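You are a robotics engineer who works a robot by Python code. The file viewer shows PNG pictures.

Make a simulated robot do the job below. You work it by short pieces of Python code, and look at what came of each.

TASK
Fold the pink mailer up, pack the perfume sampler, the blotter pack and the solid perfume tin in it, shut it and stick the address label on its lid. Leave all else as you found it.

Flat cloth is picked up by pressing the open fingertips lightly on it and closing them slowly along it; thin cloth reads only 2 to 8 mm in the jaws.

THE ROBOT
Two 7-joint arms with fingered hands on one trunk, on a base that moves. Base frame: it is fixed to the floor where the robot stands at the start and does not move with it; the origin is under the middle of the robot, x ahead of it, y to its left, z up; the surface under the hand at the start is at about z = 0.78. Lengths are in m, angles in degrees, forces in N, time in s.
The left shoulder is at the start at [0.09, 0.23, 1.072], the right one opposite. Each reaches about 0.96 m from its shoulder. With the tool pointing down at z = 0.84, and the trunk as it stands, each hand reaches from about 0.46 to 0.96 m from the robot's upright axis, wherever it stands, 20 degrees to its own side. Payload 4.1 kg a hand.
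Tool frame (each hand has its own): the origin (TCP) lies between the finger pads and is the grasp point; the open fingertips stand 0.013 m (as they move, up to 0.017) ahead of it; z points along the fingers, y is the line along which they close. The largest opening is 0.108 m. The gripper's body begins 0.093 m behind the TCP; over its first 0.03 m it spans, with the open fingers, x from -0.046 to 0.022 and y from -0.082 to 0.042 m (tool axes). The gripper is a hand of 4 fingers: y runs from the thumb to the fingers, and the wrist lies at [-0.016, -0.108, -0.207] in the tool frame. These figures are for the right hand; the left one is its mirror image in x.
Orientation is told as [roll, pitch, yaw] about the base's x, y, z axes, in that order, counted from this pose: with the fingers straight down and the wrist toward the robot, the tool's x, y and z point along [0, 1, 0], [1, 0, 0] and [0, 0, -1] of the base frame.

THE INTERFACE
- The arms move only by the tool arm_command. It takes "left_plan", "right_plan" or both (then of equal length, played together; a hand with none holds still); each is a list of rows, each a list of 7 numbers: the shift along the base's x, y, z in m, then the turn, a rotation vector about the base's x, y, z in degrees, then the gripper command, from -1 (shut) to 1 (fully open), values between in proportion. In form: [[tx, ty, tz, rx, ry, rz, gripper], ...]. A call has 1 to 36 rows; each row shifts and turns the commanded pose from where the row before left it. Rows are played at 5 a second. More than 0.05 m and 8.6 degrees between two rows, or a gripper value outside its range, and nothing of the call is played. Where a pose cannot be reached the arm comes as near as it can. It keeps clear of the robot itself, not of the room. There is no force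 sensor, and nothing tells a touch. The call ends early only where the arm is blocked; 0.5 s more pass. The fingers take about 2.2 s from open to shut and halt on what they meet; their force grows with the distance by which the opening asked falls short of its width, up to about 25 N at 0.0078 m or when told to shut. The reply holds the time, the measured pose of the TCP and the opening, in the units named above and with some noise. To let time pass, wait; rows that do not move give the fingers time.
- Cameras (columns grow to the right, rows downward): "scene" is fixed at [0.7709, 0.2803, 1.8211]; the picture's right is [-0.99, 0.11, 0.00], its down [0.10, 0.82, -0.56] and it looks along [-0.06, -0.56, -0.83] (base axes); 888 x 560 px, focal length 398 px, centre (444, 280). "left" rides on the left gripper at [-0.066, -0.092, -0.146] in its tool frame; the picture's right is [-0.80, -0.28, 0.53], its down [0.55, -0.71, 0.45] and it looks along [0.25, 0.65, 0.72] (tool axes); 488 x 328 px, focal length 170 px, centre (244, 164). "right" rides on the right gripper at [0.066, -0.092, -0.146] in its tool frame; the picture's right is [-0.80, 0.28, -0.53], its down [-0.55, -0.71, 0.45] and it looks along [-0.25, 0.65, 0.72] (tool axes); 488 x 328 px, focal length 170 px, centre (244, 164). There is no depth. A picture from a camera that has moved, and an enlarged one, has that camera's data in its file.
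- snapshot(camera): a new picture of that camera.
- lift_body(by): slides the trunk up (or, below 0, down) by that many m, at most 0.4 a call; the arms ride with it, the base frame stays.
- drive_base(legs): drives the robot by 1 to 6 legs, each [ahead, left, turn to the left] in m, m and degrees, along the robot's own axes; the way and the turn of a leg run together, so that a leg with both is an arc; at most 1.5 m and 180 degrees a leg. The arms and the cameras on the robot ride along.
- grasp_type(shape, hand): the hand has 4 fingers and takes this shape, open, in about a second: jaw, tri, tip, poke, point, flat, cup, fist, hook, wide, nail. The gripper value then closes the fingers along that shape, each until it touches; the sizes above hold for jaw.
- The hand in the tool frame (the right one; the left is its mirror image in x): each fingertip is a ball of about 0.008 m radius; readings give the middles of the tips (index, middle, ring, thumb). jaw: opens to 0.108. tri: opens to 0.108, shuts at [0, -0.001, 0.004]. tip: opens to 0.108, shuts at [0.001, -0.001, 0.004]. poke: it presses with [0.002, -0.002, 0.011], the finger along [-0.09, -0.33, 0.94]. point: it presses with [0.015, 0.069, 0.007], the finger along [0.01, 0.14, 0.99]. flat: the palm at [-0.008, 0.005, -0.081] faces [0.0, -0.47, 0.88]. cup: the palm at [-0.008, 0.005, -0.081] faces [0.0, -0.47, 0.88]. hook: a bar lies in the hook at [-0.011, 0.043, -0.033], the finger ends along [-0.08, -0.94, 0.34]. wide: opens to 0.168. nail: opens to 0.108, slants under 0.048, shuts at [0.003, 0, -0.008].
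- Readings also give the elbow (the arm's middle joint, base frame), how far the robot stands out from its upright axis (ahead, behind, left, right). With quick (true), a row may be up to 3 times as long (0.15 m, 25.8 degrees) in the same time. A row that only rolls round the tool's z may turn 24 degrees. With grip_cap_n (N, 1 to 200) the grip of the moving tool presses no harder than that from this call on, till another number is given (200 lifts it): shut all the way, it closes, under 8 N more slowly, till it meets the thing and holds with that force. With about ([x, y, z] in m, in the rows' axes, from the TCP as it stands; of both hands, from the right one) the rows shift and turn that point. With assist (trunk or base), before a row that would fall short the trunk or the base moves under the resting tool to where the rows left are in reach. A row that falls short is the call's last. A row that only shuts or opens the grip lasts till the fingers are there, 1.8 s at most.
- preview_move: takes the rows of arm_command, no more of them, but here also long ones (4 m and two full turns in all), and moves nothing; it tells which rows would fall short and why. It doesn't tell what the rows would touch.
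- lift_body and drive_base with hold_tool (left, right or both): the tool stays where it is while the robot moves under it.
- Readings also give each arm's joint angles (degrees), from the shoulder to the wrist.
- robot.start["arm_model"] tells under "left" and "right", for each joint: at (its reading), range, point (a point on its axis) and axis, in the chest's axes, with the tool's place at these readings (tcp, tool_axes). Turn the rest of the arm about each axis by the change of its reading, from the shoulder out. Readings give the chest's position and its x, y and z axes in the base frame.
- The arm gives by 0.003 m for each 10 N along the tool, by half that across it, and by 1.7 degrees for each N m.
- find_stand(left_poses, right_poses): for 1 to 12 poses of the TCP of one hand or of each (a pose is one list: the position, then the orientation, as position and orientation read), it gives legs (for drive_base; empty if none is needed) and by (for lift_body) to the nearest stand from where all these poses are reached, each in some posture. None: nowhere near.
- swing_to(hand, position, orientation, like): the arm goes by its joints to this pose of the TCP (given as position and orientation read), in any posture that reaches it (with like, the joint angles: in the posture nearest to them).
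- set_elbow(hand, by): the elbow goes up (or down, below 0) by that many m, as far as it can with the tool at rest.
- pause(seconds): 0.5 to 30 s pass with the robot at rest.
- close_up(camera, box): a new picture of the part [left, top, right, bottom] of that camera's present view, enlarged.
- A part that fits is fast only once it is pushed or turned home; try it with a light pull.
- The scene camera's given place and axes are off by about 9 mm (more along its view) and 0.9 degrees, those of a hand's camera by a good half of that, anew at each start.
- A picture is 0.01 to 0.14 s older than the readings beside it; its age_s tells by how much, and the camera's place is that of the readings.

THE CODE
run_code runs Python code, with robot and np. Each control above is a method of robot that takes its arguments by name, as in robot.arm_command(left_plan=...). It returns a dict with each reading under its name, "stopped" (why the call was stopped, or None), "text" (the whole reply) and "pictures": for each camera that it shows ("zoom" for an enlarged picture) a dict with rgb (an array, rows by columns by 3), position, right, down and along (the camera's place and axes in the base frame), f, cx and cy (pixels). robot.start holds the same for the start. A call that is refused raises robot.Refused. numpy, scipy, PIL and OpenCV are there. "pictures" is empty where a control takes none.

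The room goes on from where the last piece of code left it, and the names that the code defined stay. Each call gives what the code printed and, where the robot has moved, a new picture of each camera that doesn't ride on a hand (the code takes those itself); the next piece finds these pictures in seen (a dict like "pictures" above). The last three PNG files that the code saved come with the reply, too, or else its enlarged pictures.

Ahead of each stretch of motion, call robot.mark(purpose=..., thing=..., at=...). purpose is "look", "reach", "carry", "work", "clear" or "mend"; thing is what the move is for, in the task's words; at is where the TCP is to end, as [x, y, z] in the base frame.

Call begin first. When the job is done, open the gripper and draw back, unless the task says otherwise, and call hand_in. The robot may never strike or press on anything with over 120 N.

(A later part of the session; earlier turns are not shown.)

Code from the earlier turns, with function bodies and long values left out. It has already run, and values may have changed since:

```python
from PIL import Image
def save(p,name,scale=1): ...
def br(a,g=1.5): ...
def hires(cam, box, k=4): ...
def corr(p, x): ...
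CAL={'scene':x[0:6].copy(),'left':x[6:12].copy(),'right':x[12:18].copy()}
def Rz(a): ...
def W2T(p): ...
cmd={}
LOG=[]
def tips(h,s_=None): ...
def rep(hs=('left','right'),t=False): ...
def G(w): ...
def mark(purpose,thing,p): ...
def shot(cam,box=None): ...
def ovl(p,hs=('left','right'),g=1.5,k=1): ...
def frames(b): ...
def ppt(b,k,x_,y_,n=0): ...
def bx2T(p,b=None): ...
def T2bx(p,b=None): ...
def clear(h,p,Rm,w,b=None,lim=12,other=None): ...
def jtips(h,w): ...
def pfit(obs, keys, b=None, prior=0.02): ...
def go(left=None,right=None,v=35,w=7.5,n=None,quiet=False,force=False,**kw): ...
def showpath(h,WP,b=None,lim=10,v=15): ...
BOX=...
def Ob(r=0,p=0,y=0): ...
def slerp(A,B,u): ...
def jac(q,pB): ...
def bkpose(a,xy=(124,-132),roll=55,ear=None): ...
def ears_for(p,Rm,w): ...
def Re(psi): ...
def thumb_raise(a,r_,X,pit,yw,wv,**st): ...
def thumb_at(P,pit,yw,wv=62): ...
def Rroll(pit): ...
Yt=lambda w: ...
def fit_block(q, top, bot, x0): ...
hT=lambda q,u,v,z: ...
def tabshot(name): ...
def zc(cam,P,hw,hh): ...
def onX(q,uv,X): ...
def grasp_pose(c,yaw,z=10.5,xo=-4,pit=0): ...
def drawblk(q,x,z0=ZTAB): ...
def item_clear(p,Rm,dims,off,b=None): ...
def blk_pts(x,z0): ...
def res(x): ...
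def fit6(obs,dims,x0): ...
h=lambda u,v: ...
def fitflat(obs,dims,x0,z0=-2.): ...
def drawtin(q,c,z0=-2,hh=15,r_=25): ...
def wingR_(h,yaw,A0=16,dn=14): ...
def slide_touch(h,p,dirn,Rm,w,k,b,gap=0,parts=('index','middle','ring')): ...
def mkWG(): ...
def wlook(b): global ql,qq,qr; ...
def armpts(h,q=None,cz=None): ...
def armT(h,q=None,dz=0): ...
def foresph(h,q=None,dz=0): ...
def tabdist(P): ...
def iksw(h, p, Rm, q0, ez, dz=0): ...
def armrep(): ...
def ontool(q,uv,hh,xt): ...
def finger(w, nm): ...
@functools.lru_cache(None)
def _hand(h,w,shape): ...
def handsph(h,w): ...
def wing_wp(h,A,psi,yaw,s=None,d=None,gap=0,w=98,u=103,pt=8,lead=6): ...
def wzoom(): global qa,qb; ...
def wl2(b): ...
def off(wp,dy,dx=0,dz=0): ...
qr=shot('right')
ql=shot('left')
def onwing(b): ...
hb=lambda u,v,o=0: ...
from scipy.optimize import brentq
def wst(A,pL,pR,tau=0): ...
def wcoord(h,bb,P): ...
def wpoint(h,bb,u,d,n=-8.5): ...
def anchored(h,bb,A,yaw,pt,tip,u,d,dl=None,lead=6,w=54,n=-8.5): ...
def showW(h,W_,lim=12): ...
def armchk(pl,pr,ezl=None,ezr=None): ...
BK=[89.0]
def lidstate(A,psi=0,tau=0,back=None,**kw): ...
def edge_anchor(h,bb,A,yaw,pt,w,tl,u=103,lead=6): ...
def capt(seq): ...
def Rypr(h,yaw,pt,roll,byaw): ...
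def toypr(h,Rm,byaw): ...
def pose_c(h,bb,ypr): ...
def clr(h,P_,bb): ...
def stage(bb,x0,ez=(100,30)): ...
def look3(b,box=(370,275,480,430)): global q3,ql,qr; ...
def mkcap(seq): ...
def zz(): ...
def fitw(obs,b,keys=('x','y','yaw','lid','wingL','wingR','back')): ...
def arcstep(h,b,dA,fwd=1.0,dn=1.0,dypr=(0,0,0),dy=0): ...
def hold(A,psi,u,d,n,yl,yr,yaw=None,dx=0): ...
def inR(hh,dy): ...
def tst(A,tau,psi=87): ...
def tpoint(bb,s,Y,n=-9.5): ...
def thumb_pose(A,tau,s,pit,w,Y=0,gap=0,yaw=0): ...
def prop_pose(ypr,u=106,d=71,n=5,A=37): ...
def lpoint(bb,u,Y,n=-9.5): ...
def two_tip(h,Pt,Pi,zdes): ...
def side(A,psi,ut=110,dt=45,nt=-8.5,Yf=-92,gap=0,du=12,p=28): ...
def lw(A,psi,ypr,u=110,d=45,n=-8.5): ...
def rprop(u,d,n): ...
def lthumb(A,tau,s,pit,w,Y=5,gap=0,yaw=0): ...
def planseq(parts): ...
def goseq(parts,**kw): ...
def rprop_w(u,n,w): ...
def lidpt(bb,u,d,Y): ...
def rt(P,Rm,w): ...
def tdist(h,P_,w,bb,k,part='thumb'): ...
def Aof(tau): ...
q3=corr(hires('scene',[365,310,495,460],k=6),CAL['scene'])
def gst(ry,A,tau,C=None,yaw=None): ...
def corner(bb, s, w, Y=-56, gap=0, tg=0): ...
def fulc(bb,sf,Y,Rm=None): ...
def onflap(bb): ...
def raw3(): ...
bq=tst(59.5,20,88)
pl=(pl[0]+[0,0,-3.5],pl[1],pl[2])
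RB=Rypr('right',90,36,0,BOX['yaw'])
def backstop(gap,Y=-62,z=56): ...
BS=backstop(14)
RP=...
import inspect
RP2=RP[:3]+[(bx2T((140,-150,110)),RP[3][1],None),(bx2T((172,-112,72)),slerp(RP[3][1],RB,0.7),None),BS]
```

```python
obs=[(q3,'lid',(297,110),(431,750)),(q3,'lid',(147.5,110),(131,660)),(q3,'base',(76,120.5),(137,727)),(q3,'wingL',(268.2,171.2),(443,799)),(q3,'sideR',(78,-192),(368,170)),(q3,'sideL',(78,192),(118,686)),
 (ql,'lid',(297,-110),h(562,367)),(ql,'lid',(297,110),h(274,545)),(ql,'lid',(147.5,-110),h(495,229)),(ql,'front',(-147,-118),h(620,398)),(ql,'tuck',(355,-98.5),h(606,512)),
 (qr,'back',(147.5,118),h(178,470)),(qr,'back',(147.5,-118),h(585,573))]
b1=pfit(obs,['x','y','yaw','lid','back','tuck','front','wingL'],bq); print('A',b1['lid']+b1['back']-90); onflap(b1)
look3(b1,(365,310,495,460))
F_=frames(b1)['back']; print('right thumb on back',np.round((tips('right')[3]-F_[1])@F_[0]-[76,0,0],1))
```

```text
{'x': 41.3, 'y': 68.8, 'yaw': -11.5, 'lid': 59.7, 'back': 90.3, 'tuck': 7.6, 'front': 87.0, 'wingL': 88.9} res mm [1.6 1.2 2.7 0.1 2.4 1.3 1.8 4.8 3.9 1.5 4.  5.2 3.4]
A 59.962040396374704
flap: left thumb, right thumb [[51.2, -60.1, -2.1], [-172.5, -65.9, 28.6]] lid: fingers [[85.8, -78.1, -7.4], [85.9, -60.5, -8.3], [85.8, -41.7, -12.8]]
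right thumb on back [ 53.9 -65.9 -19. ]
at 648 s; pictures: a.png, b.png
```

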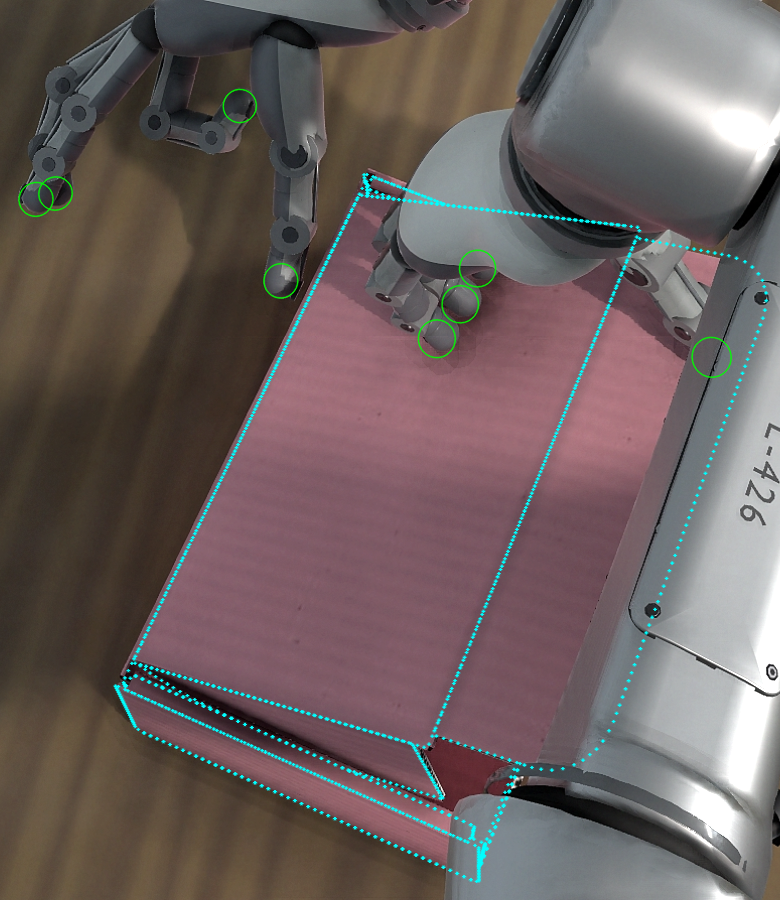

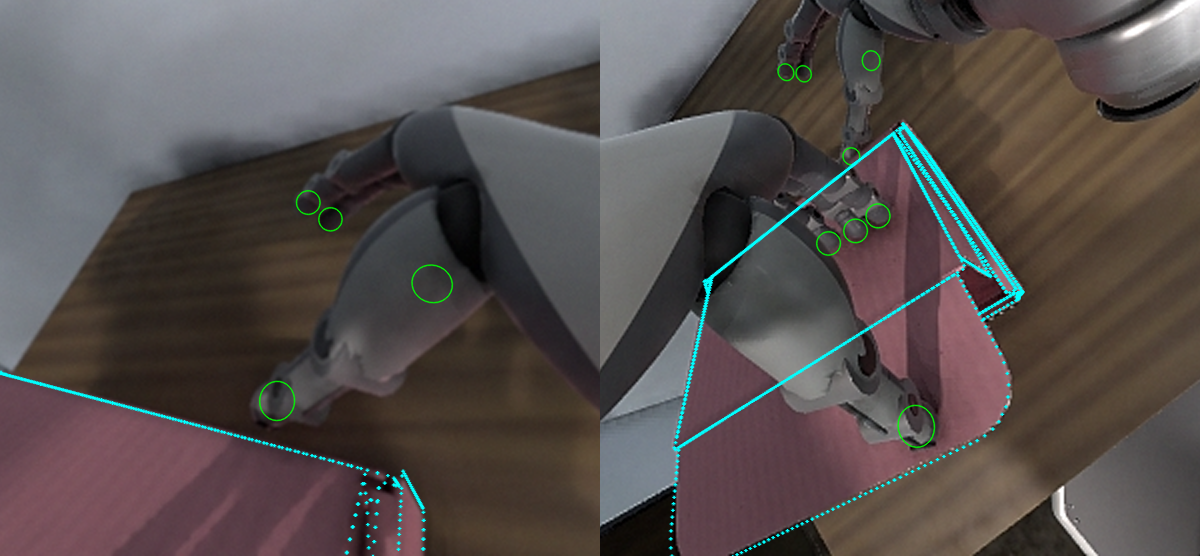

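```python
b1=pfit(obs,['x','y','yaw','lid','back','front','wingL'],dict(bq,tuck=16)); print('A',b1['lid']+b1['back']-90); onflap(b1)
F_=frames(b1)['back']; print('right thumb on back',np.round((tips('right')[3]-F_[1])@F_[0]-[76,0,0],1))
print('hinge T',ppt(b1,'back',147.5,-62), ppt(bq,'back',147.5,-62))
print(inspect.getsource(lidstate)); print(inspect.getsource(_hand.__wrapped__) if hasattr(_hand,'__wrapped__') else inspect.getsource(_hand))
for w in (108,90,70):
    A_,nm=handsph('left',w); print(w,[np.round(a).astype(int).tolist() for a,n_ in zip(A_,nm) if 'thumb' in n_ or 'then' in n_][::2])
print(set(nm))
```

```text
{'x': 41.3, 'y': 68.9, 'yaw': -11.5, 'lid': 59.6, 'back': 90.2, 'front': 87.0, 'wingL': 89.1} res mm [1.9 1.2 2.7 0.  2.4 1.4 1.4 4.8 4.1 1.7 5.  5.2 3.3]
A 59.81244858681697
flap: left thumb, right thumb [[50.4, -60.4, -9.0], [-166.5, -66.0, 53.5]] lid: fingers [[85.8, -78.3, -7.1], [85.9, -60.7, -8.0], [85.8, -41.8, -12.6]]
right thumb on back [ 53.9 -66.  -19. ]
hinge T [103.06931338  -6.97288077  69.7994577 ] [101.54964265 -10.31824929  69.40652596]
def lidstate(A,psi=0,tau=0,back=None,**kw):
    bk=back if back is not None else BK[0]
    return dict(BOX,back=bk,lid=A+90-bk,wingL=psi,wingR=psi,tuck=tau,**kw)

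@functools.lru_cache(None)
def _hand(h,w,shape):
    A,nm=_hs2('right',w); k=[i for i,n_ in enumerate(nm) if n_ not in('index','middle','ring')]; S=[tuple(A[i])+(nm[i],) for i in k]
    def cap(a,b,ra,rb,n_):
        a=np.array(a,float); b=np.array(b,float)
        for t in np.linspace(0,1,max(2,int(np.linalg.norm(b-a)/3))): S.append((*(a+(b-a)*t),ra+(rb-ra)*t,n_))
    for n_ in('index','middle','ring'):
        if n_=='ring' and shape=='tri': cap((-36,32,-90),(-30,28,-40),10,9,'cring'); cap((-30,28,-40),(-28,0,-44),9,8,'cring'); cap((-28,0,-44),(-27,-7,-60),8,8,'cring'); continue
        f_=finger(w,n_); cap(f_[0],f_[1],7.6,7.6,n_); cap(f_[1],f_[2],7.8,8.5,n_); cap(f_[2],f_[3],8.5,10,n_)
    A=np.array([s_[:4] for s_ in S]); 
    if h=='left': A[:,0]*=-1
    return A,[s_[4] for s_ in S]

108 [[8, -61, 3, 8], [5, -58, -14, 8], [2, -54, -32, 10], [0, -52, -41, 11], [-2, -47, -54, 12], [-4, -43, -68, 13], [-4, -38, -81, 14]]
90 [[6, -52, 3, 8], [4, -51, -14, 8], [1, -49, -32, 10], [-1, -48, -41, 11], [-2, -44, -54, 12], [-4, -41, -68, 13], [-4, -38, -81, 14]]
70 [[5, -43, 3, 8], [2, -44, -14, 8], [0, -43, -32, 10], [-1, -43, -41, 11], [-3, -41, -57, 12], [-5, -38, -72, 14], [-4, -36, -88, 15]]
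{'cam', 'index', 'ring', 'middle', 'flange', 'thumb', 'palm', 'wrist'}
at 648 s; pictures: none, as the robot has not moved
```

```python
BOX.update(x=b1['x'],y=b1['y'],yaw=b1['yaw'],front=88); BK[0]=90
def edgepose(A,tau,c=12,gap=0,fg=0,w=108,Y=-62,yaw=0,pit=None):
    # left thumb's inner side on the tuck's edge, edge c mm above the ball's centre; fingers fg above the lid
    bb=tst(A,tau); E=tpoint(bb,64.6,Y,0); A_,nm=handsph('left',w); th=A_[[i for i,n_ in enumerate(nm) if n_=='thumb']]
    t=jtips('left',w); k=th[np.argsort(th[:,2])]; 
    zc=t[3][2]-c; cx=np.interp(zc,k[:,2],k[:,0]); cy=np.interp(zc,k[:,2],k[:,1]); r=np.interp(zc,k[:,2],k[:,3])
    loc=np.array([cx,cy+r+1.5+gap,zc]); L_=frames(bb)['lid']
    def fing(p_):
        Rm=Ob(0,p_,yaw); p=E-Rm@loc; q=(p+t[:2]@Rm.T-L_[1])@L_[0]; return -q[:,2].max()-9.0-fg
    if pit is None: pit=brentq(fing,-60,40)
    Rm=Ob(0,pit,yaw); p=E-Rm@loc; q=(p+t[:2]@Rm.T-L_[1])@L_[0]
    return (p,Rm,G(w)),bb,pit,q[0,0]-147.5
for A,tau in [(60,16),(59,25),(58,35),(57,45),(56,55),(55,65),(54,75),(53,85),(52,95),(52,103)]:
    ps,bb,pit,u=edgepose(A,tau); tp=T2bx(ps[0]+ps[1]@jtips('left',108)[3])
    print(A,tau,'tcp',np.round(ps[0]),'pit %.1f u %.0f'%(pit,u),'thumb bx',np.round(tp),'|',clear('left',ps[0],ps[1],108,bb,lim=14,other=(*cmd['right'],100)))
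print(armchk(ps,cmd['right']))
```

```text
60 16 tcp [-40.  17. 143.] pit 8.9 u 105 thumb bx [-129.  -60.  150.] | index/lid 1, thumb/tuck 1
59 25 tcp [-39.  17. 140.] pit 4.8 u 104 thumb bx [-129.  -60.  143.] | index/lid 1, thumb/tuck 1
58 35 tcp [-37.  16. 136.] pit 0.3 u 102 thumb bx [-127.  -60.  134.] | index/lid 1, thumb/tuck 1
57 45 tcp [-34.  16. 132.] pit -3.7 u 99 thumb bx [-123.  -60.  125.] | index/lid 1, thumb/tuck 1
56 55 tcp [-29.  15. 127.] pit -7.2 u 95 thumb bx [-118.  -60.  117.] | index/lid 1, thumb/tuck 1
55 65 tcp [-24.  13. 122.] pit -9.8 u 90 thumb bx [-112.  -60.  109.] | index/lid 1, thumb/tuck 1
54 75 tcp [-17.  12. 117.] pit -11.4 u 82 thumb bx [-104.  -60.  103.] | index/lid 1, thumb/tuck 1
53 85 tcp [ -8.  10. 112.] pit -11.7 u 73 thumb bx [-95. -60.  98.] | index/lid 1, thumb/tuck 1
52 95 tcp [  1.   8. 107.] pit -10.7 u 61 thumb bx [-86. -60.  94.] | index/lid 1, thumb/tuck 1
52 103 tcp [  9.   7. 102.] pit -9.7 u 51 thumb bx [-78. -60.  90.] | thumb/front 11, index/lid 1, thumb/tuck 1
qR [46, 43, -71, 96, 1, -30, 134] qL [86, 40, -109, 132, 20, -79, 119] table 197 61 each other 219
at 648 s; pictures: none, as the robot has not moved
```

```python
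e1=edgepose(59.5,16,c=-13,gap=2,fg=0); e2=edgepose(59.5,16,c=8,gap=2.5,fg=0)
print([ (np.round(e[0][0]),round(e[2],1),round(e[3])) for e in (e1,e2)], np.round(cmd['left'][0]))
dz=np.array([0,0,-2.])
W1=(e1[0][0]+dz,)+e1[0][1:]; W2=(e2[0][0]+dz,)+e2[0][1:]
showpath('left',[W1,W2],e1[1],lim=3,v=6)
pb=(cmd['right'][0]+Rz(BOX['yaw'])@[-8.5,3,0],None,None)
mark('reach','pink mailer tuck flap',W2[0])
goseq([dict(left=[W1],n=3),dict(left=[W2],right=[pb],n=4)])
look3(e2[1],(365,310,495,460)); onflap(e2[1])
```

```text
[(array([-35.,  14., 157.]), 22.5, 104), (array([-41.,  16., 147.]), 11.1, 107)] [-19.  11. 144.]
0 [-23.  11. 147.] index/lid -3, thumb/tuck -2
1 [-28.  12. 150.] index/lid -2, thumb/tuck -0
2 [-32.  13. 153.] index/lid -2, thumb/tuck 3
3 [-36.  14. 154.] index/lid -1
4 [-38.  15. 150.] index/lid -1, thumb/tuck 3
5 [-41.  16. 145.] index/lid -1, thumb/tuck 3
left t=650.0 pos [-40.4  17.  146.8] err [0.5 0.7 1.5] [-0.  -0.1 -0.2] w 0.1041 q [81, 44, -85, 137, 53, -84, 101]
right t=650.0 pos [169.7 -19.2  59.7] err [-1.2  1.5  1.5] [0.2 0.3 0.3] w 0.099 q [45, 42, -70, 98, 1, -31, 133]
flap: left thumb, right thumb [[77.6, -59.8, 8.0], [-158.2, -61.5, 54.6]] lid: fingers [[105.7, -76.1, -9.0], [104.9, -57.5, -9.0], [106.2, -39.9, -12.9]]
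at 650 s; pictures: scene, a.png, b.png
```

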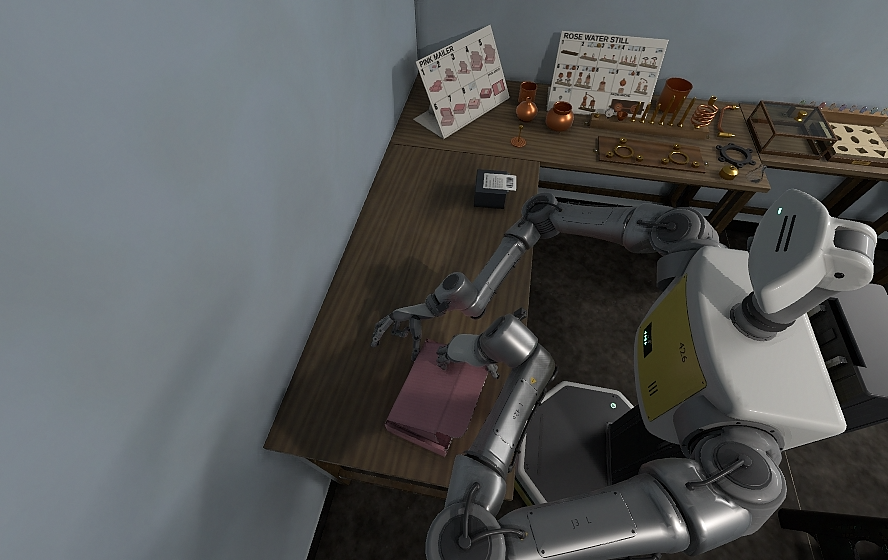

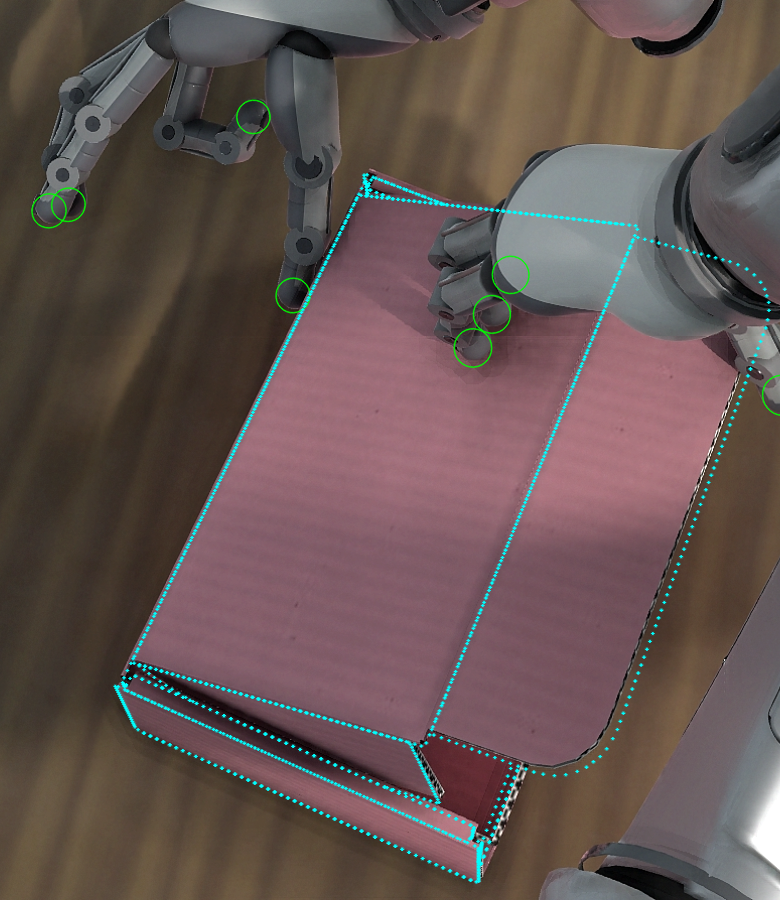

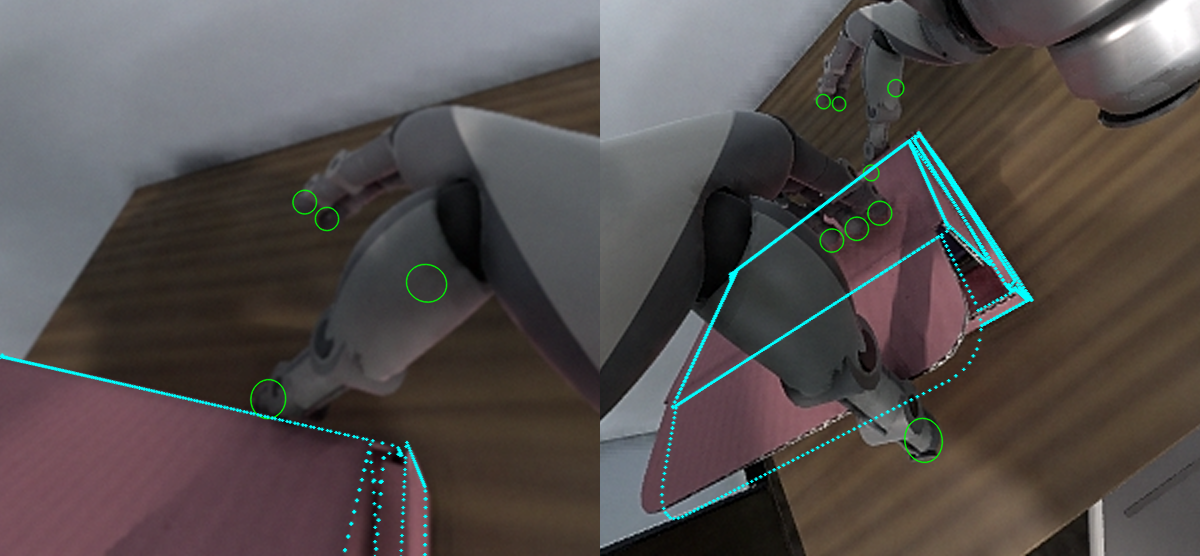

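```python
raw3(); 
z=shot('left')
```

```text
at 650 s; pictures: a.png, b.png, c.png
```

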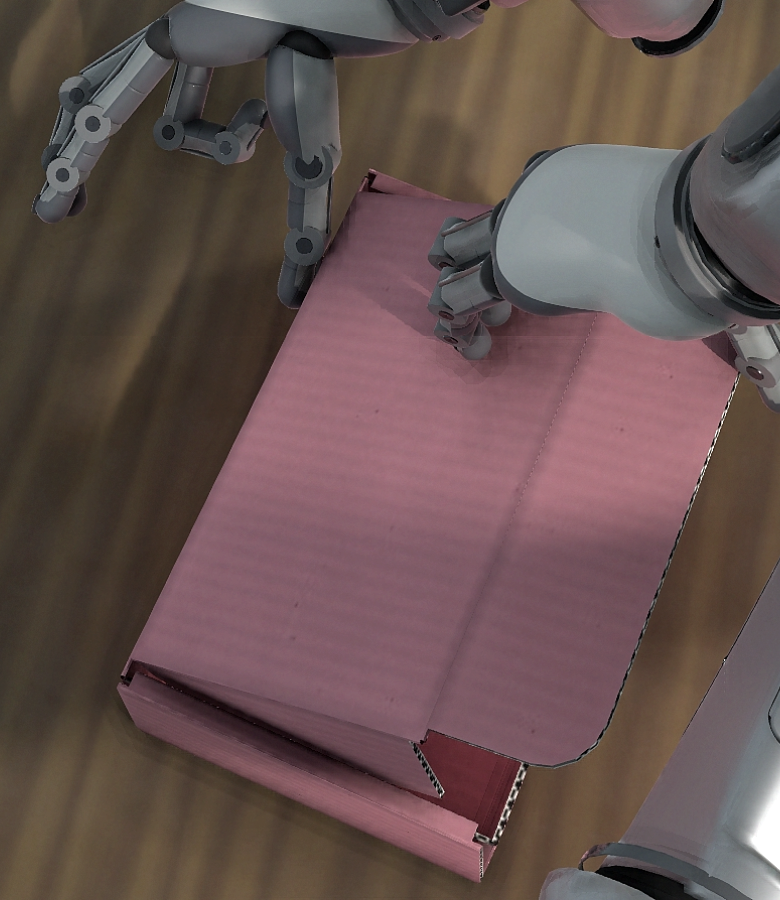

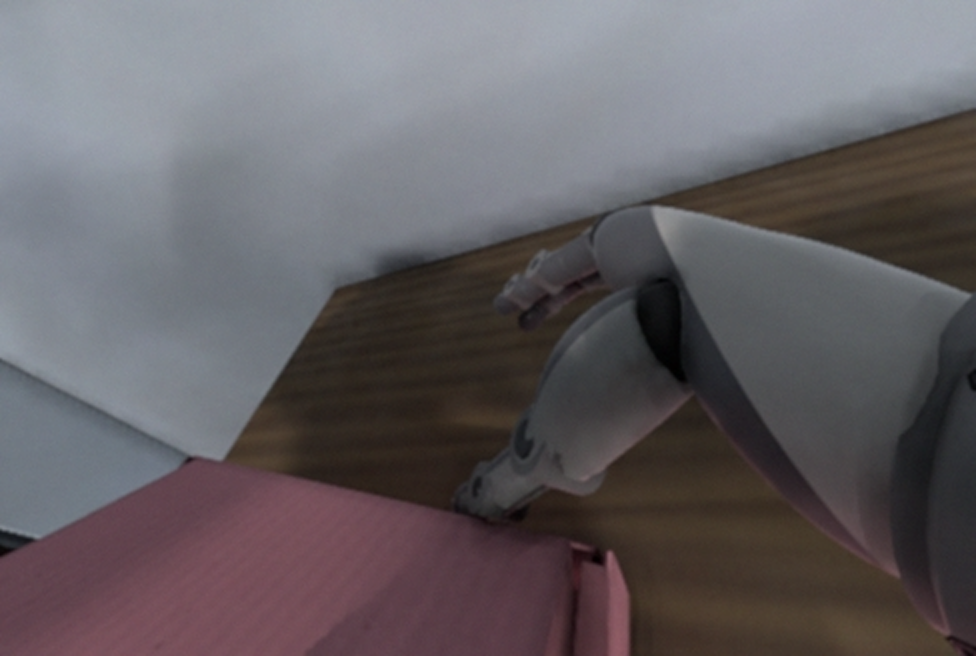

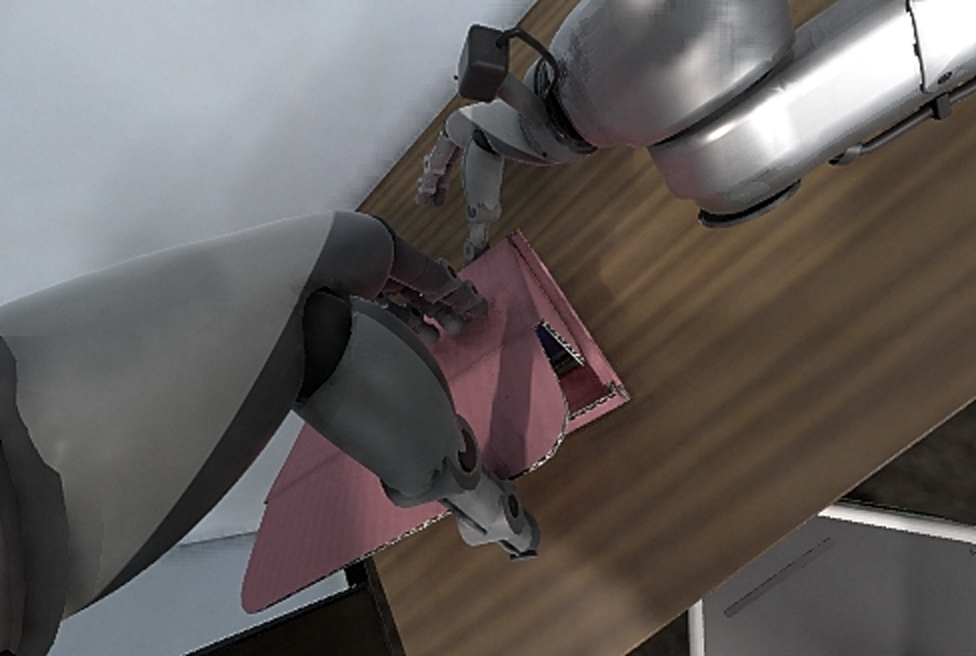

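```python
def rayT(q,u,v):
    d=q['along']+q['right']*(u-q['cx'])/q['f']+q['down']*(v-q['cy'])/q['f']; o=W2T(q['position']); return o,(W2T(q['position']+d*0.1)-o)/100
def planeT(q,a,b):
    o,d1=rayT(q,*a); _,d2=rayT(q,*b); n=np.cross(d1,d2); n/=np.linalg.norm(n); return n,n@o
def line2(p1,p2,Ys=(-62,0,62),b=None):
    b=b or BOX; ey=Rz(b['yaw'])@[0,1,0.]; out=[]
    for Y in Ys:
        P=np.linalg.solve(np.array([p1[0],p2[0],ey]),[p1[1],p2[1],ey@bx2T((0,Y,0),b)]); out.append(np.round(T2bx(P,b),1).tolist())
    return out
print('edge',line2(planeT(q3,(737,378),(612,716)),planeT(ql,h(262,611),h(530,472))))
print('crease',line2(planeT(q3,(595,320),(428,730)),planeT(ql,h(266,502),h(535,328))))
bb=e2[1]; print('model edge',np.round(T2bx(tpoint(bb,64.6,-62,0)),1),'crease',np.round(T2bx(tpoint(bb,0,-62,0)),1)); print('tips',np.round(T2bx(tips('left')),1).tolist())
print('cams',np.round(T2bx(W2T(ql['position']))),np.round(T2bx(W2T(q3['position']))))
s1=shot('left',[190,190,320,300]); save(ovl(s1,hs=()),'a.png'); s2=corr(hires('scene',[455,345,515,405],k=12),CAL['scene']); Image.fromarray(br(s2['rgb'],1.8)).save('b.png')
```

```text
edge [[-113.2, -62.0, 194.6], [-113.6, -0.0, 200.9], [-113.9, 62.0, 207.1]]
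crease [[-52.0, -62.0, 154.9], [-52.4, 0.0, 156.5], [-52.8, 62.0, 158.0]]
model edge [-115.4  -62.   161.9] crease [-52.8 -62.  145.7]
tips [[-10.5, -76.1, 131.2], [-9.9, -57.5, 130.8], [-8.9, -39.9, 134.8], [-129.9, -59.8, 157.4]]
cams [-127. -129.  303.] [-151.  292. 1045.]
at 650 s; pictures: a.png, b.png
```

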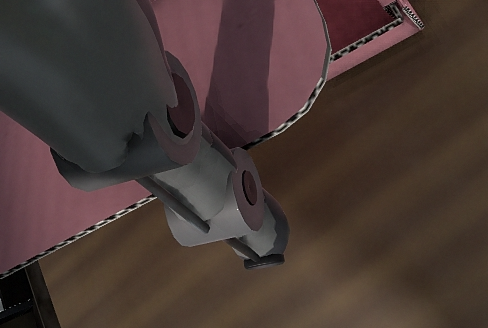

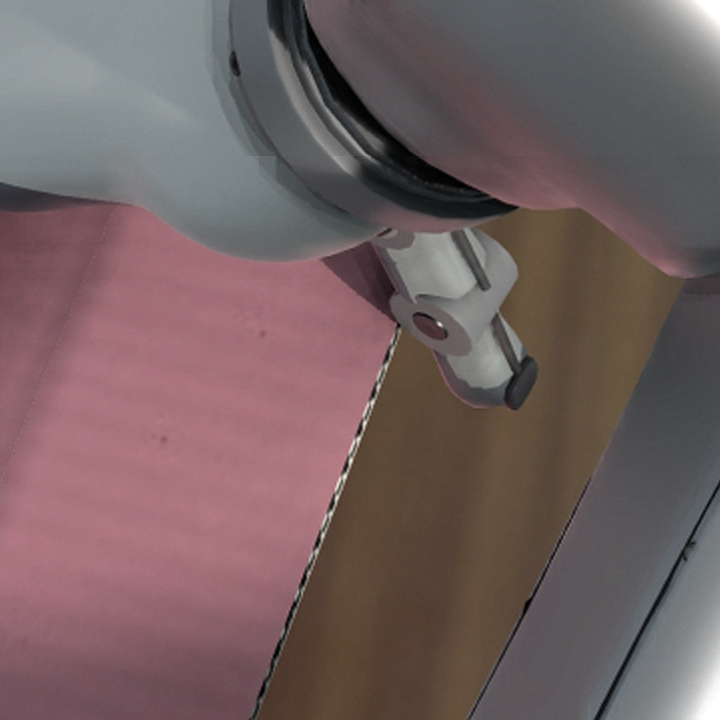

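```python
def tau_from(pl_,A,Y=-62,lo=-20,hi=60):
    return [ (t,round(float(pl_[0]@tpoint(tst(A,t),64.6,Y,0)-pl_[1]),1)) for t in range(lo,hi,5)]
for A in (58,59.5,61):
    print(A,'scene',tau_from(planeT(q3,(737,378),(612,716)),A,0,-15,25)); print(A,'left',tau_from(planeT(ql,h(262,611),h(530,472)),A,-40,-15,25))
obs=[(q3,'lid',(297,110),(424,743)),(q3,'lid',(147.5,110),(131,660)),(q3,'base',(76,120.5),(137,728)),(q3,'base',(-76,120.5),(480,882)),(q3,'wingL',(268.2,171.2),(442,796)),(q3,'sideR',(78,-192),(370,170)),(q3,'sideL',(78,192),(118,686)),(q3,'tuck',(355,98.5),(585,757)),(q3,'tuck',(297,105),(429,730)),
 (ql,'lid',(297,-110),h(537,325)),(ql,'lid',(297,110),h(265,502)),(ql,'lid',(147.5,-110),h(509,238)),(ql,'sideR',(-78,-192),h(629,399)),(ql,'tuck',(355,-98.5),h(560,443)),(ql,'tuck',(355,98.5),h(243,604)),
 (qr,'back',(147.5,118),h(190,457)),(qr,'back',(147.5,-118),h(595,548))]
b2=pfit(obs,['x','y','yaw','lid','back','tuck','wingL'],e2[1]); print('A',b2['lid']+b2['back']-90); onflap(b2)
look3(b2,(375,310,505,460))
```

```text
58 scene [(-15, 18.5), (-10, 14.4), (-5, 10.6), (0, 7.2), (5, 4.2), (10, 1.7), (15, -0.5), (20, -2.1)]
58 left [(-15, -18.3), (-10, -13.9), (-5, -9.8), (0, -6.1), (5, -2.8), (10, 0.2), (15, 2.7), (20, 4.7)]
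59.5 scene [(-15, 15.1), (-10, 11.0), (-5, 7.4), (0, 4.1), (5, 1.2), (10, -1.2), (15, -3.2), (20, -4.7)]
59.5 left [(-15, -14.5), (-10, -10.2), (-5, -6.2), (0, -2.6), (5, 0.6), (10, 3.4), (15, 5.8), (20, 7.7)]
61 scene [(-15, 11.7), (-10, 7.8), (-5, 4.3), (0, 1.1), (5, -1.6), (10, -3.9), (15, -5.8), (20, -7.1)]
61 left [(-15, -10.9), (-10, -6.7), (-5, -2.8), (0, 0.7), (5, 3.8), (10, 6.5), (15, 8.7), (20, 10.5)]
{'x': 38.4, 'y': 69.3, 'yaw': -11.8, 'lid': 59.1, 'back': 88.3, 'tuck': 12.2, 'wingL': 88.9} res mm [2.6 0.9 4.7 1.1 0.3 2.5 1.2 4.9 2.4 3.9 2.9 3.3 7.2 3.7 4.3 4.6 2.1]
A 57.37205991985812
flap: left thumb, right thumb [[76.4, -60.2, 21.0], [-162.9, -60.9, 43.0]] lid: fingers [[105.0, -75.9, -5.7], [104.4, -57.3, -5.7], [105.8, -39.7, -9.5]]
at 650 s; pictures: a.png, b.png
```

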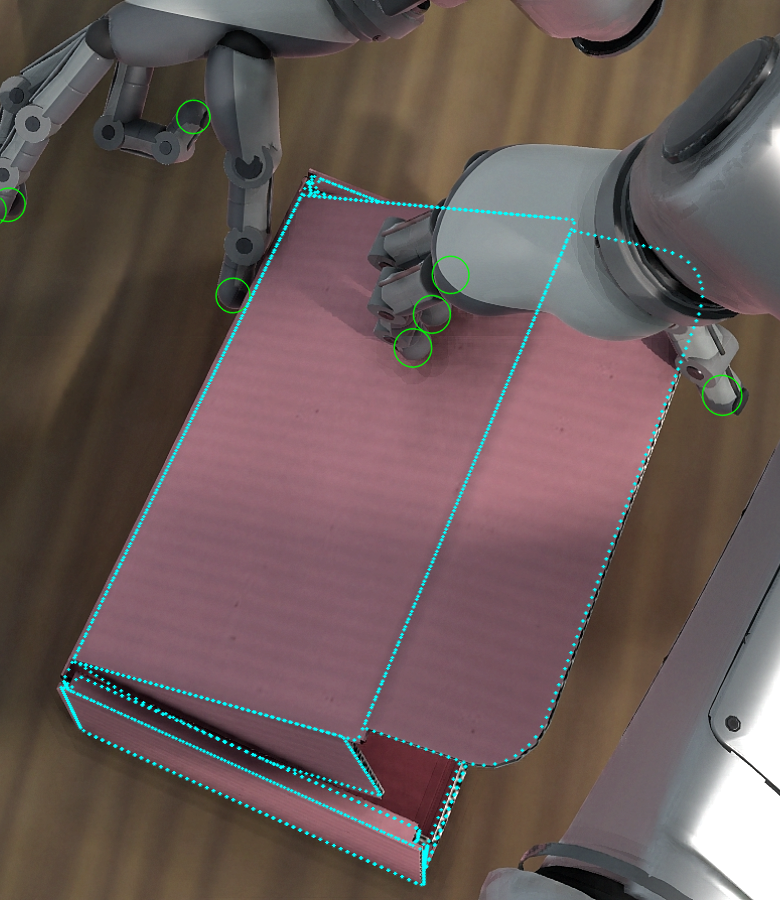

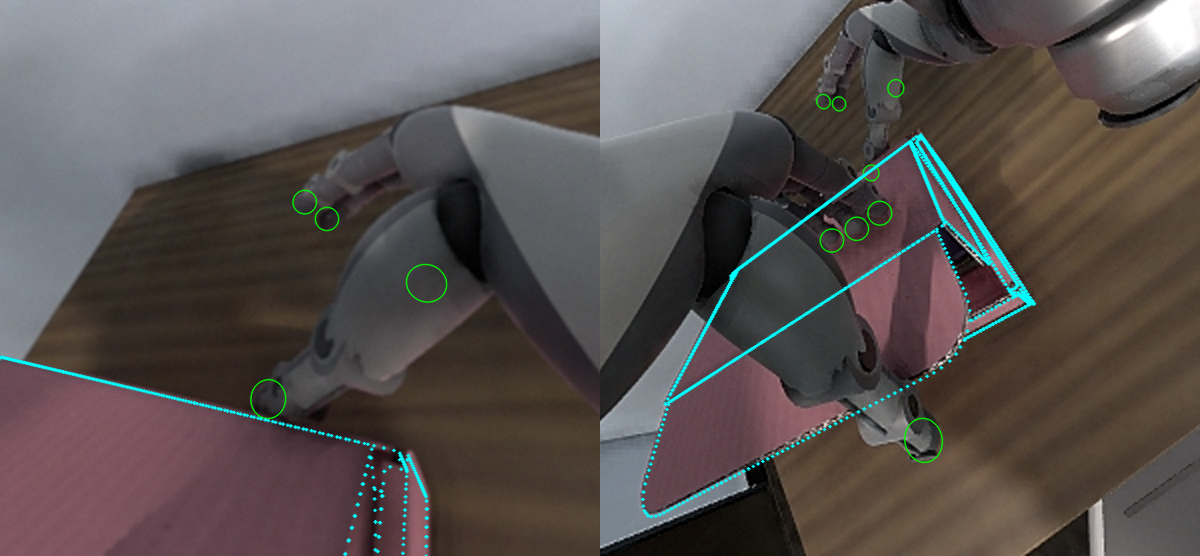

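```python
def pushpose(A,tau,c,P,fg=0,**kw):
    ps,bb,pit,u=edgepose(A,tau,c=c,gap=-0.3*P,fg=fg,**kw)
    return (ps[0]+Rz(BOX['yaw'])@[0.55*P,0,0]+[0,0,-2-0.1*P],ps[1],ps[2]),bb,pit,u
print(np.round(cmd['left'][0],1))
ST=[(59,11,20,0),(59,16,22,4),(58.5,24,23,9),(58,34,24,13)]
PS=[pushpose(*s_) for s_ in ST]
for s_,e in zip(ST,PS): print(s_,np.round(e[0][0],1),round(e[2],1),round(e[3]),np.round(T2bx(e[0][0]+e[0][1]@jtips('left',108)[3]),1))
mark('work','pink mailer tuck flap',PS[-1][0][0])
goseq([dict(left=[e[0]],right=[(cmd['right'][0],None,None)],n=n_) for e,n_ in zip(PS,(1,2,2,2))],grip_cap_n=200)
look3(PS[-1][1],(375,310,505,460)); onflap(PS[-1][1]); rep(t=True)
```

```text
[-40.9  16.3 145.3]
(59, 11, 20, 0) [-39.6  18.1 142.7] 8.5 105 [-129.2  -59.   149.1]
(59, 16, 22, 4) [-37.1  17.9 137.8] 4.7 104 [-127.1  -58.7  140.3]
(58.5, 24, 23, 9) [-32.6  17.2 132.5] 0.5 102 [-122.6  -58.5  130.5]
(58, 34, 24, 13) [-27.7  16.4 126. ] -4.6 100 [-117.2  -58.3  118.7]
left t=651.9 pos [-31.2  15.8 129.2] err [-3.5 -0.6  3.2] [ 0.1  0.3 -0.4] w 0.1072 q [75, 42, -92, 140, 27, -90, 106]
right t=651.9 pos [171.6 -20.2  59.6] err [0.8 0.5 1.4] [-0.   0.3  0.2] w 0.1 q [45, 42, -70, 98, 1, -31, 133]
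flap: left thumb, right thumb [[76.0, -57.8, 22.5], [-140.3, -60.8, 101.1]] lid: fingers [[95.6, -75.6, -11.0], [95.5, -56.8, -10.2], [97.0, -39.4, -14.6]]
left t=651.9 pos [-31.2  15.8 129.2] err [-3.5 -0.6  3.2] [ 0.1  0.3 -0.4] w 0.1072 q [75, 42, -92, 140, 27, -90, 106]
   tips [[26.9, -5.3, 129.8], [30.3, 13.2, 129.0], [34.9, 30.0, 133.6], [-93.7, 37.5, 123.9]] tool [[-8.6, 61.1, 4.0], [10.2, 60.5, 4.7], [27.6, 61.8, 0.2], [8.3, -65.9, 0.4]]
right t=651.9 pos [171.6 -20.2  59.6] err [0.8 0.5 1.4] [-0.   0.3  0.2] w 0.1 q [45, 42, -70, 98, 1, -31, 133]
   tips [[230.3, -23.6, 64.4], [226.6, -34.2, 49.9], [150.3, -82.2, 73.1], [120.2, -9.3, 52.9]] tool [[9.4, 58.1, 4.3], [-8.9, 56.8, 3.8], [-27.4, -7.9, -60.5], [-5.7, -52.5, 4.1]]
at 652 s; pictures: scene, a.png, b.png
```

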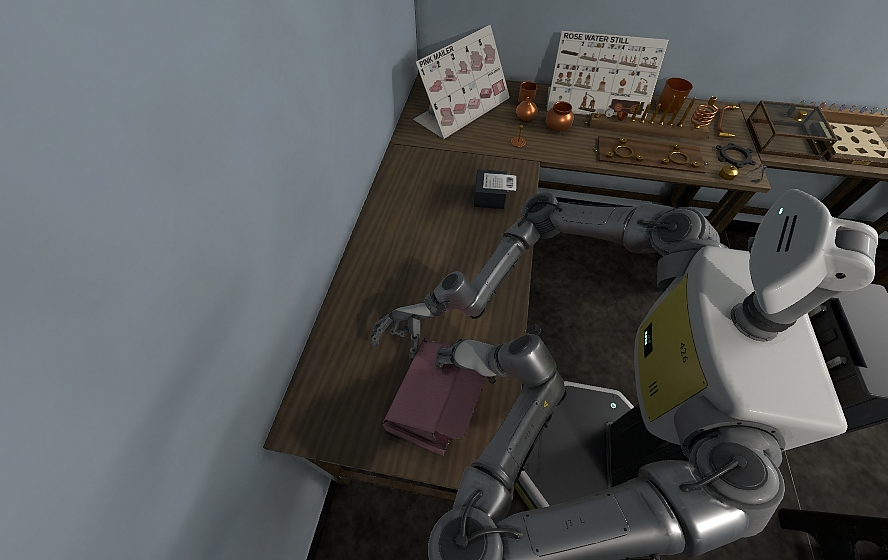

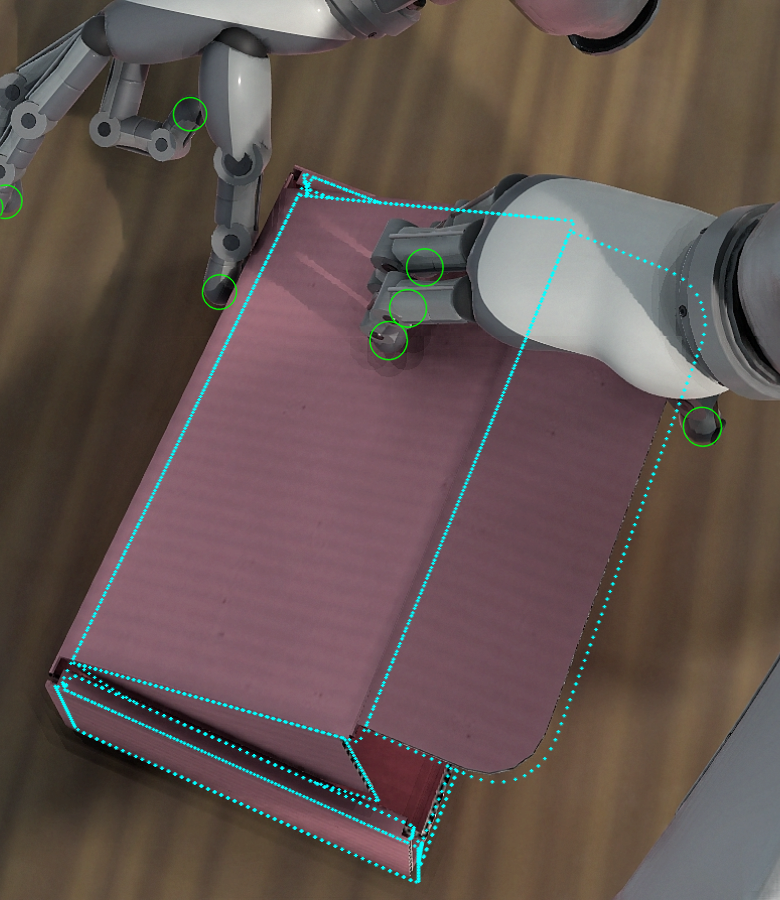

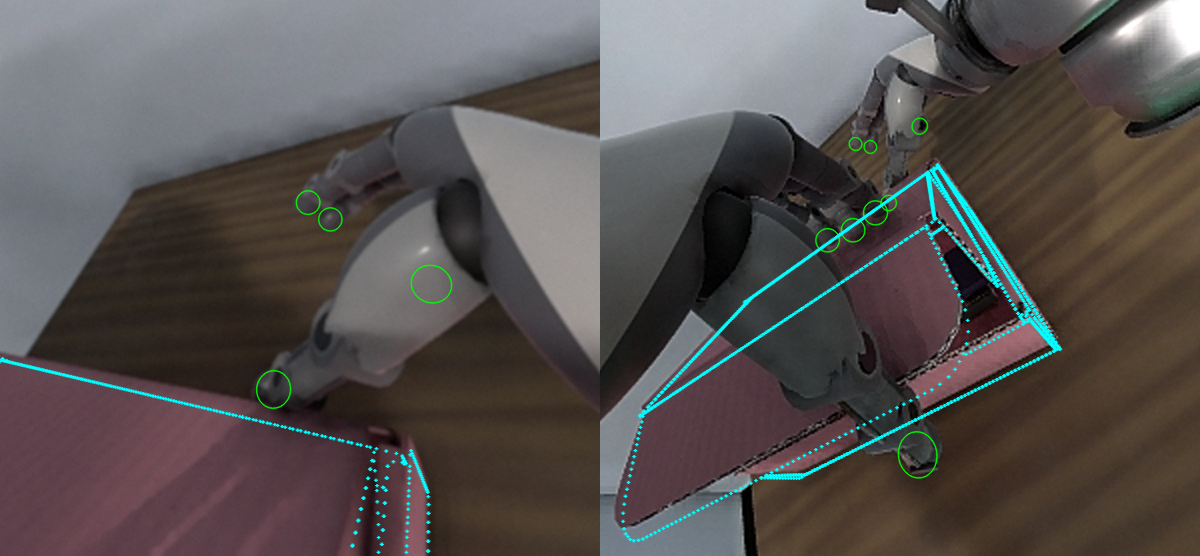

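```python
raw3(); am=robot.start['arm_model']['left']; print([ (j['range']) for j in am['joints']] if 'joints' in am else am)
armrep()
```

```text
{'at': [112.34, 30.39, -73.07, 67.86, -100.98, 85.13, -117.98], 'range': [[-66.0, 170.0], [-23.0, 147.0], [-147.0, 147.0], [2.0, 144.0], [-164.0, 164.0], [-115.0, 115.0], [-172.0, 172.0]], 'point': [[0.0666, 0.1681, 0.0001], [0.0867, 0.2329, 0.0287], [0.1899, 0.2455, 0.0774], [0.4338, 0.2436, 0.1929], [0.5037, 0.1658, 0.2277], [0.553, -0.0623, 0.2421], [0.5863, -0.0625, 0.1983]], 'axis': [[0.0009, -0.956, -0.2933], [-0.3829, -0.2713, 0.8831], [-0.8992, -0.1099, -0.4236], [0.428, -0.019, -0.9036], [-0.4233, 0.8791, -0.219], [0.7023, 0.4712, 0.5336], [-0.6062, 0.0028, 0.7953]], 'slides': [False, False, False, False, False, False, False], 'tcp': [0.6623, -0.0792, 0.0358], 'tool_axes': [[0.0, 1.0, -0.0036], [1.0, 0.0, 0.0055], [0.0055, -0.0036, -1.0]]}
elbows [-91. 390. 364.] [-174. -440.  210.] table 239 67 each other 245
at 652 s; pictures: a.png, b.png, c.png
```

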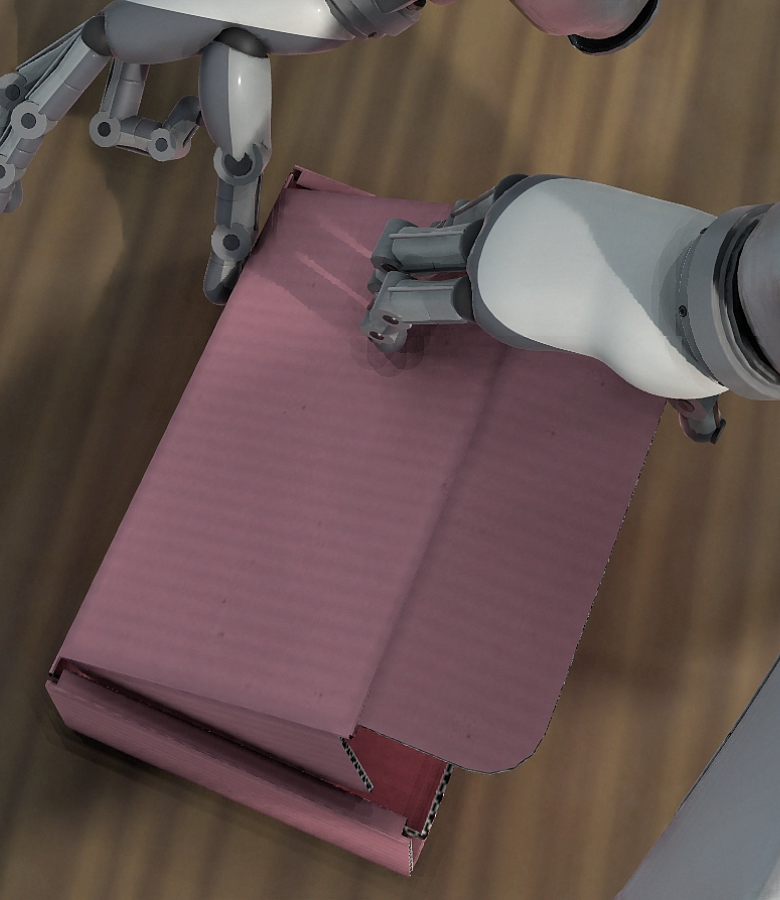

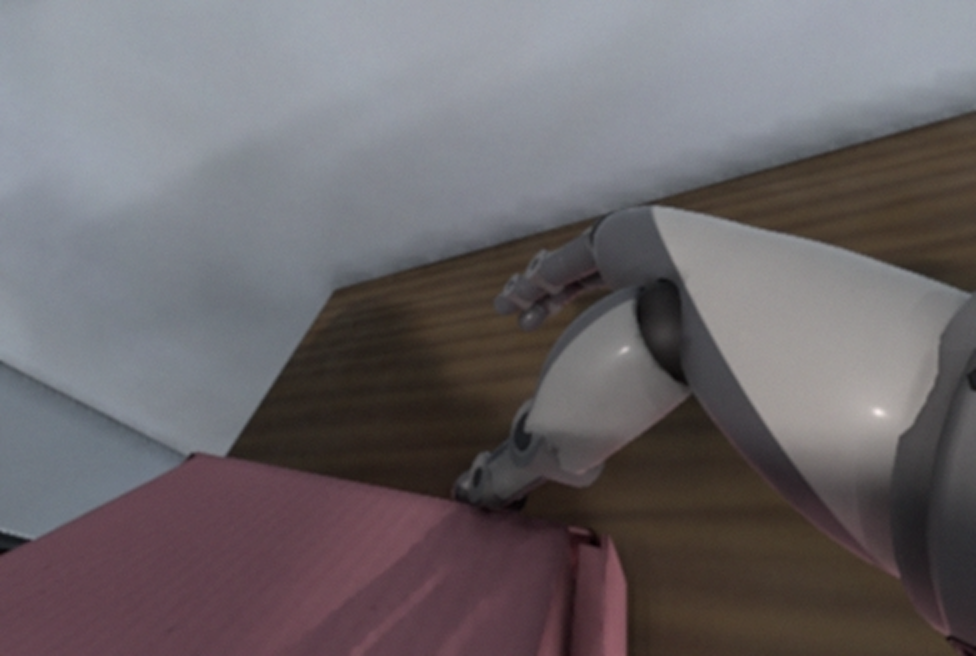

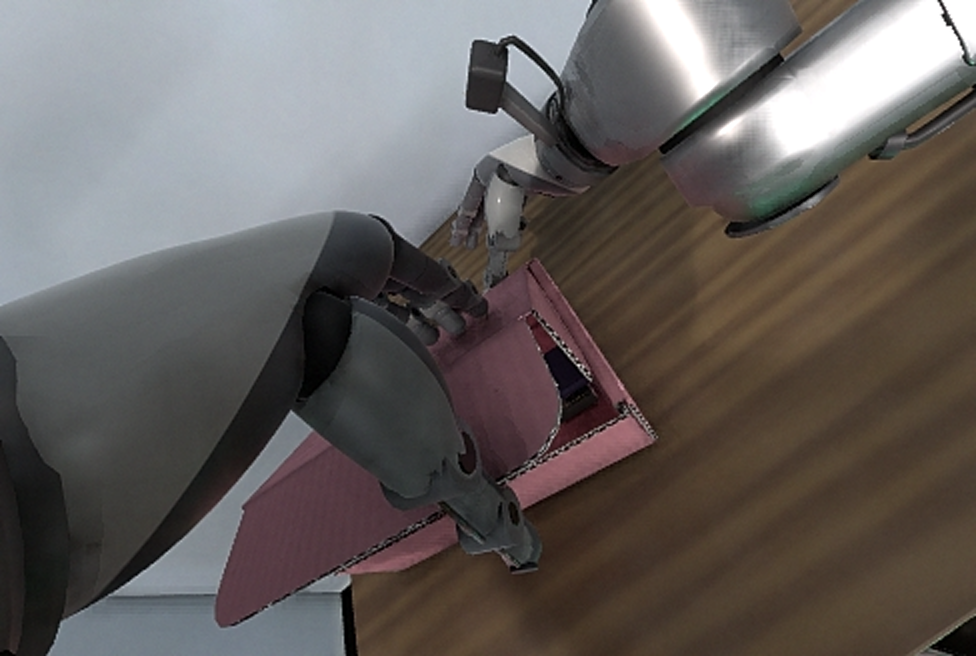

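```python
obs=[(q3,'lid',(297,110),(351,737)),(q3,'lid',(147.5,110),(60,657)),(q3,'base',(76,120.5),(70,727)),(q3,'base',(-76,120.5),(411,876)),(q3,'wingL',(268.2,171.2),(371,790)),(q3,'sideR',(78,-192),(296,167)),(q3,'sideL',(78,192),(46,683)),(q3,'tuck',(355,98.5),(520,762)),(q3,'tuck',(297,105),(358,726)),
 (ql,'lid',(297,-110),h(525,314)),(ql,'lid',(297,110),h(243,508)),(ql,'sideR',(78,-192),h(536,259)),(ql,'sideR',(-78,-192),h(655,439)),(ql,'tuck',(355,-98.5),h(556,428)),(ql,'tuck',(355,98.5),h(216,617)),
 (qr,'back',(147.5,118),h(193,453)),(qr,'back',(147.5,-118),h(592,533))]
b3=pfit(obs,['x','y','yaw','lid','back','tuck'],dict(PS[-1][1],wingL=89)); print('A',b3['lid']+b3['back']-90); onflap(b3)
b3r=pfit(obs,['x','y','yaw','lid','back','tuck','ry','z'],dict(PS[-1][1],wingL=89))
look3(b3,(375,310,505,460))
for i in range(-4,0): print(LOG[i]['time'],np.round(1000*np.array(LOG[i]['left_fingertips'][3]),1),np.round(1000*np.array(LOG[i]['right_fingertips'][3]),1))
```

```text
{'x': 40.9, 'y': 68.5, 'yaw': -11.5, 'lid': 61.3, 'back': 86.4, 'tuck': 28.8} res mm [ 1.2  1.2  5.7  2.8  0.3  4.8  4.4  4.2  2.1  3.3  2.6  4.6 18.4  1.6
  3.2  7.1  5.2]
A 57.73094094897681
flap: left thumb, right thumb [[78.1, -57.2, 30.4], [-144.7, -60.4, 88.1]] lid: fingers [[99.3, -75.1, -8.4], [99.2, -56.3, -7.6], [100.7, -38.9, -12.0]]
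{'x': 47.6, 'y': 66.9, 'yaw': -11.0, 'lid': 57.9, 'back': 83.3, 'tuck': 28.7, 'ry': -7.3, 'z': -7.2} res mm [ 1.   0.6  0.7  4.6  1.1  6.1  7.7  2.7  2.   3.6  3.8  4.3 10.5  0.3
  4.3  4.4  4. ]
646.0 [  7.4 -58.1   3.1] [ -7.3 -56.9   1.7]
648.2 [  6.9 -57.4   2.2] [ -7.3 -56.9   1.7]
650.0 [  7.2 -61.2   1.1] [ -6.3 -56.7   2.9]
651.9 [  8.3 -65.9   0.4] [ -5.7 -52.5   4.1]
at 652 s; pictures: a.png, b.png
```

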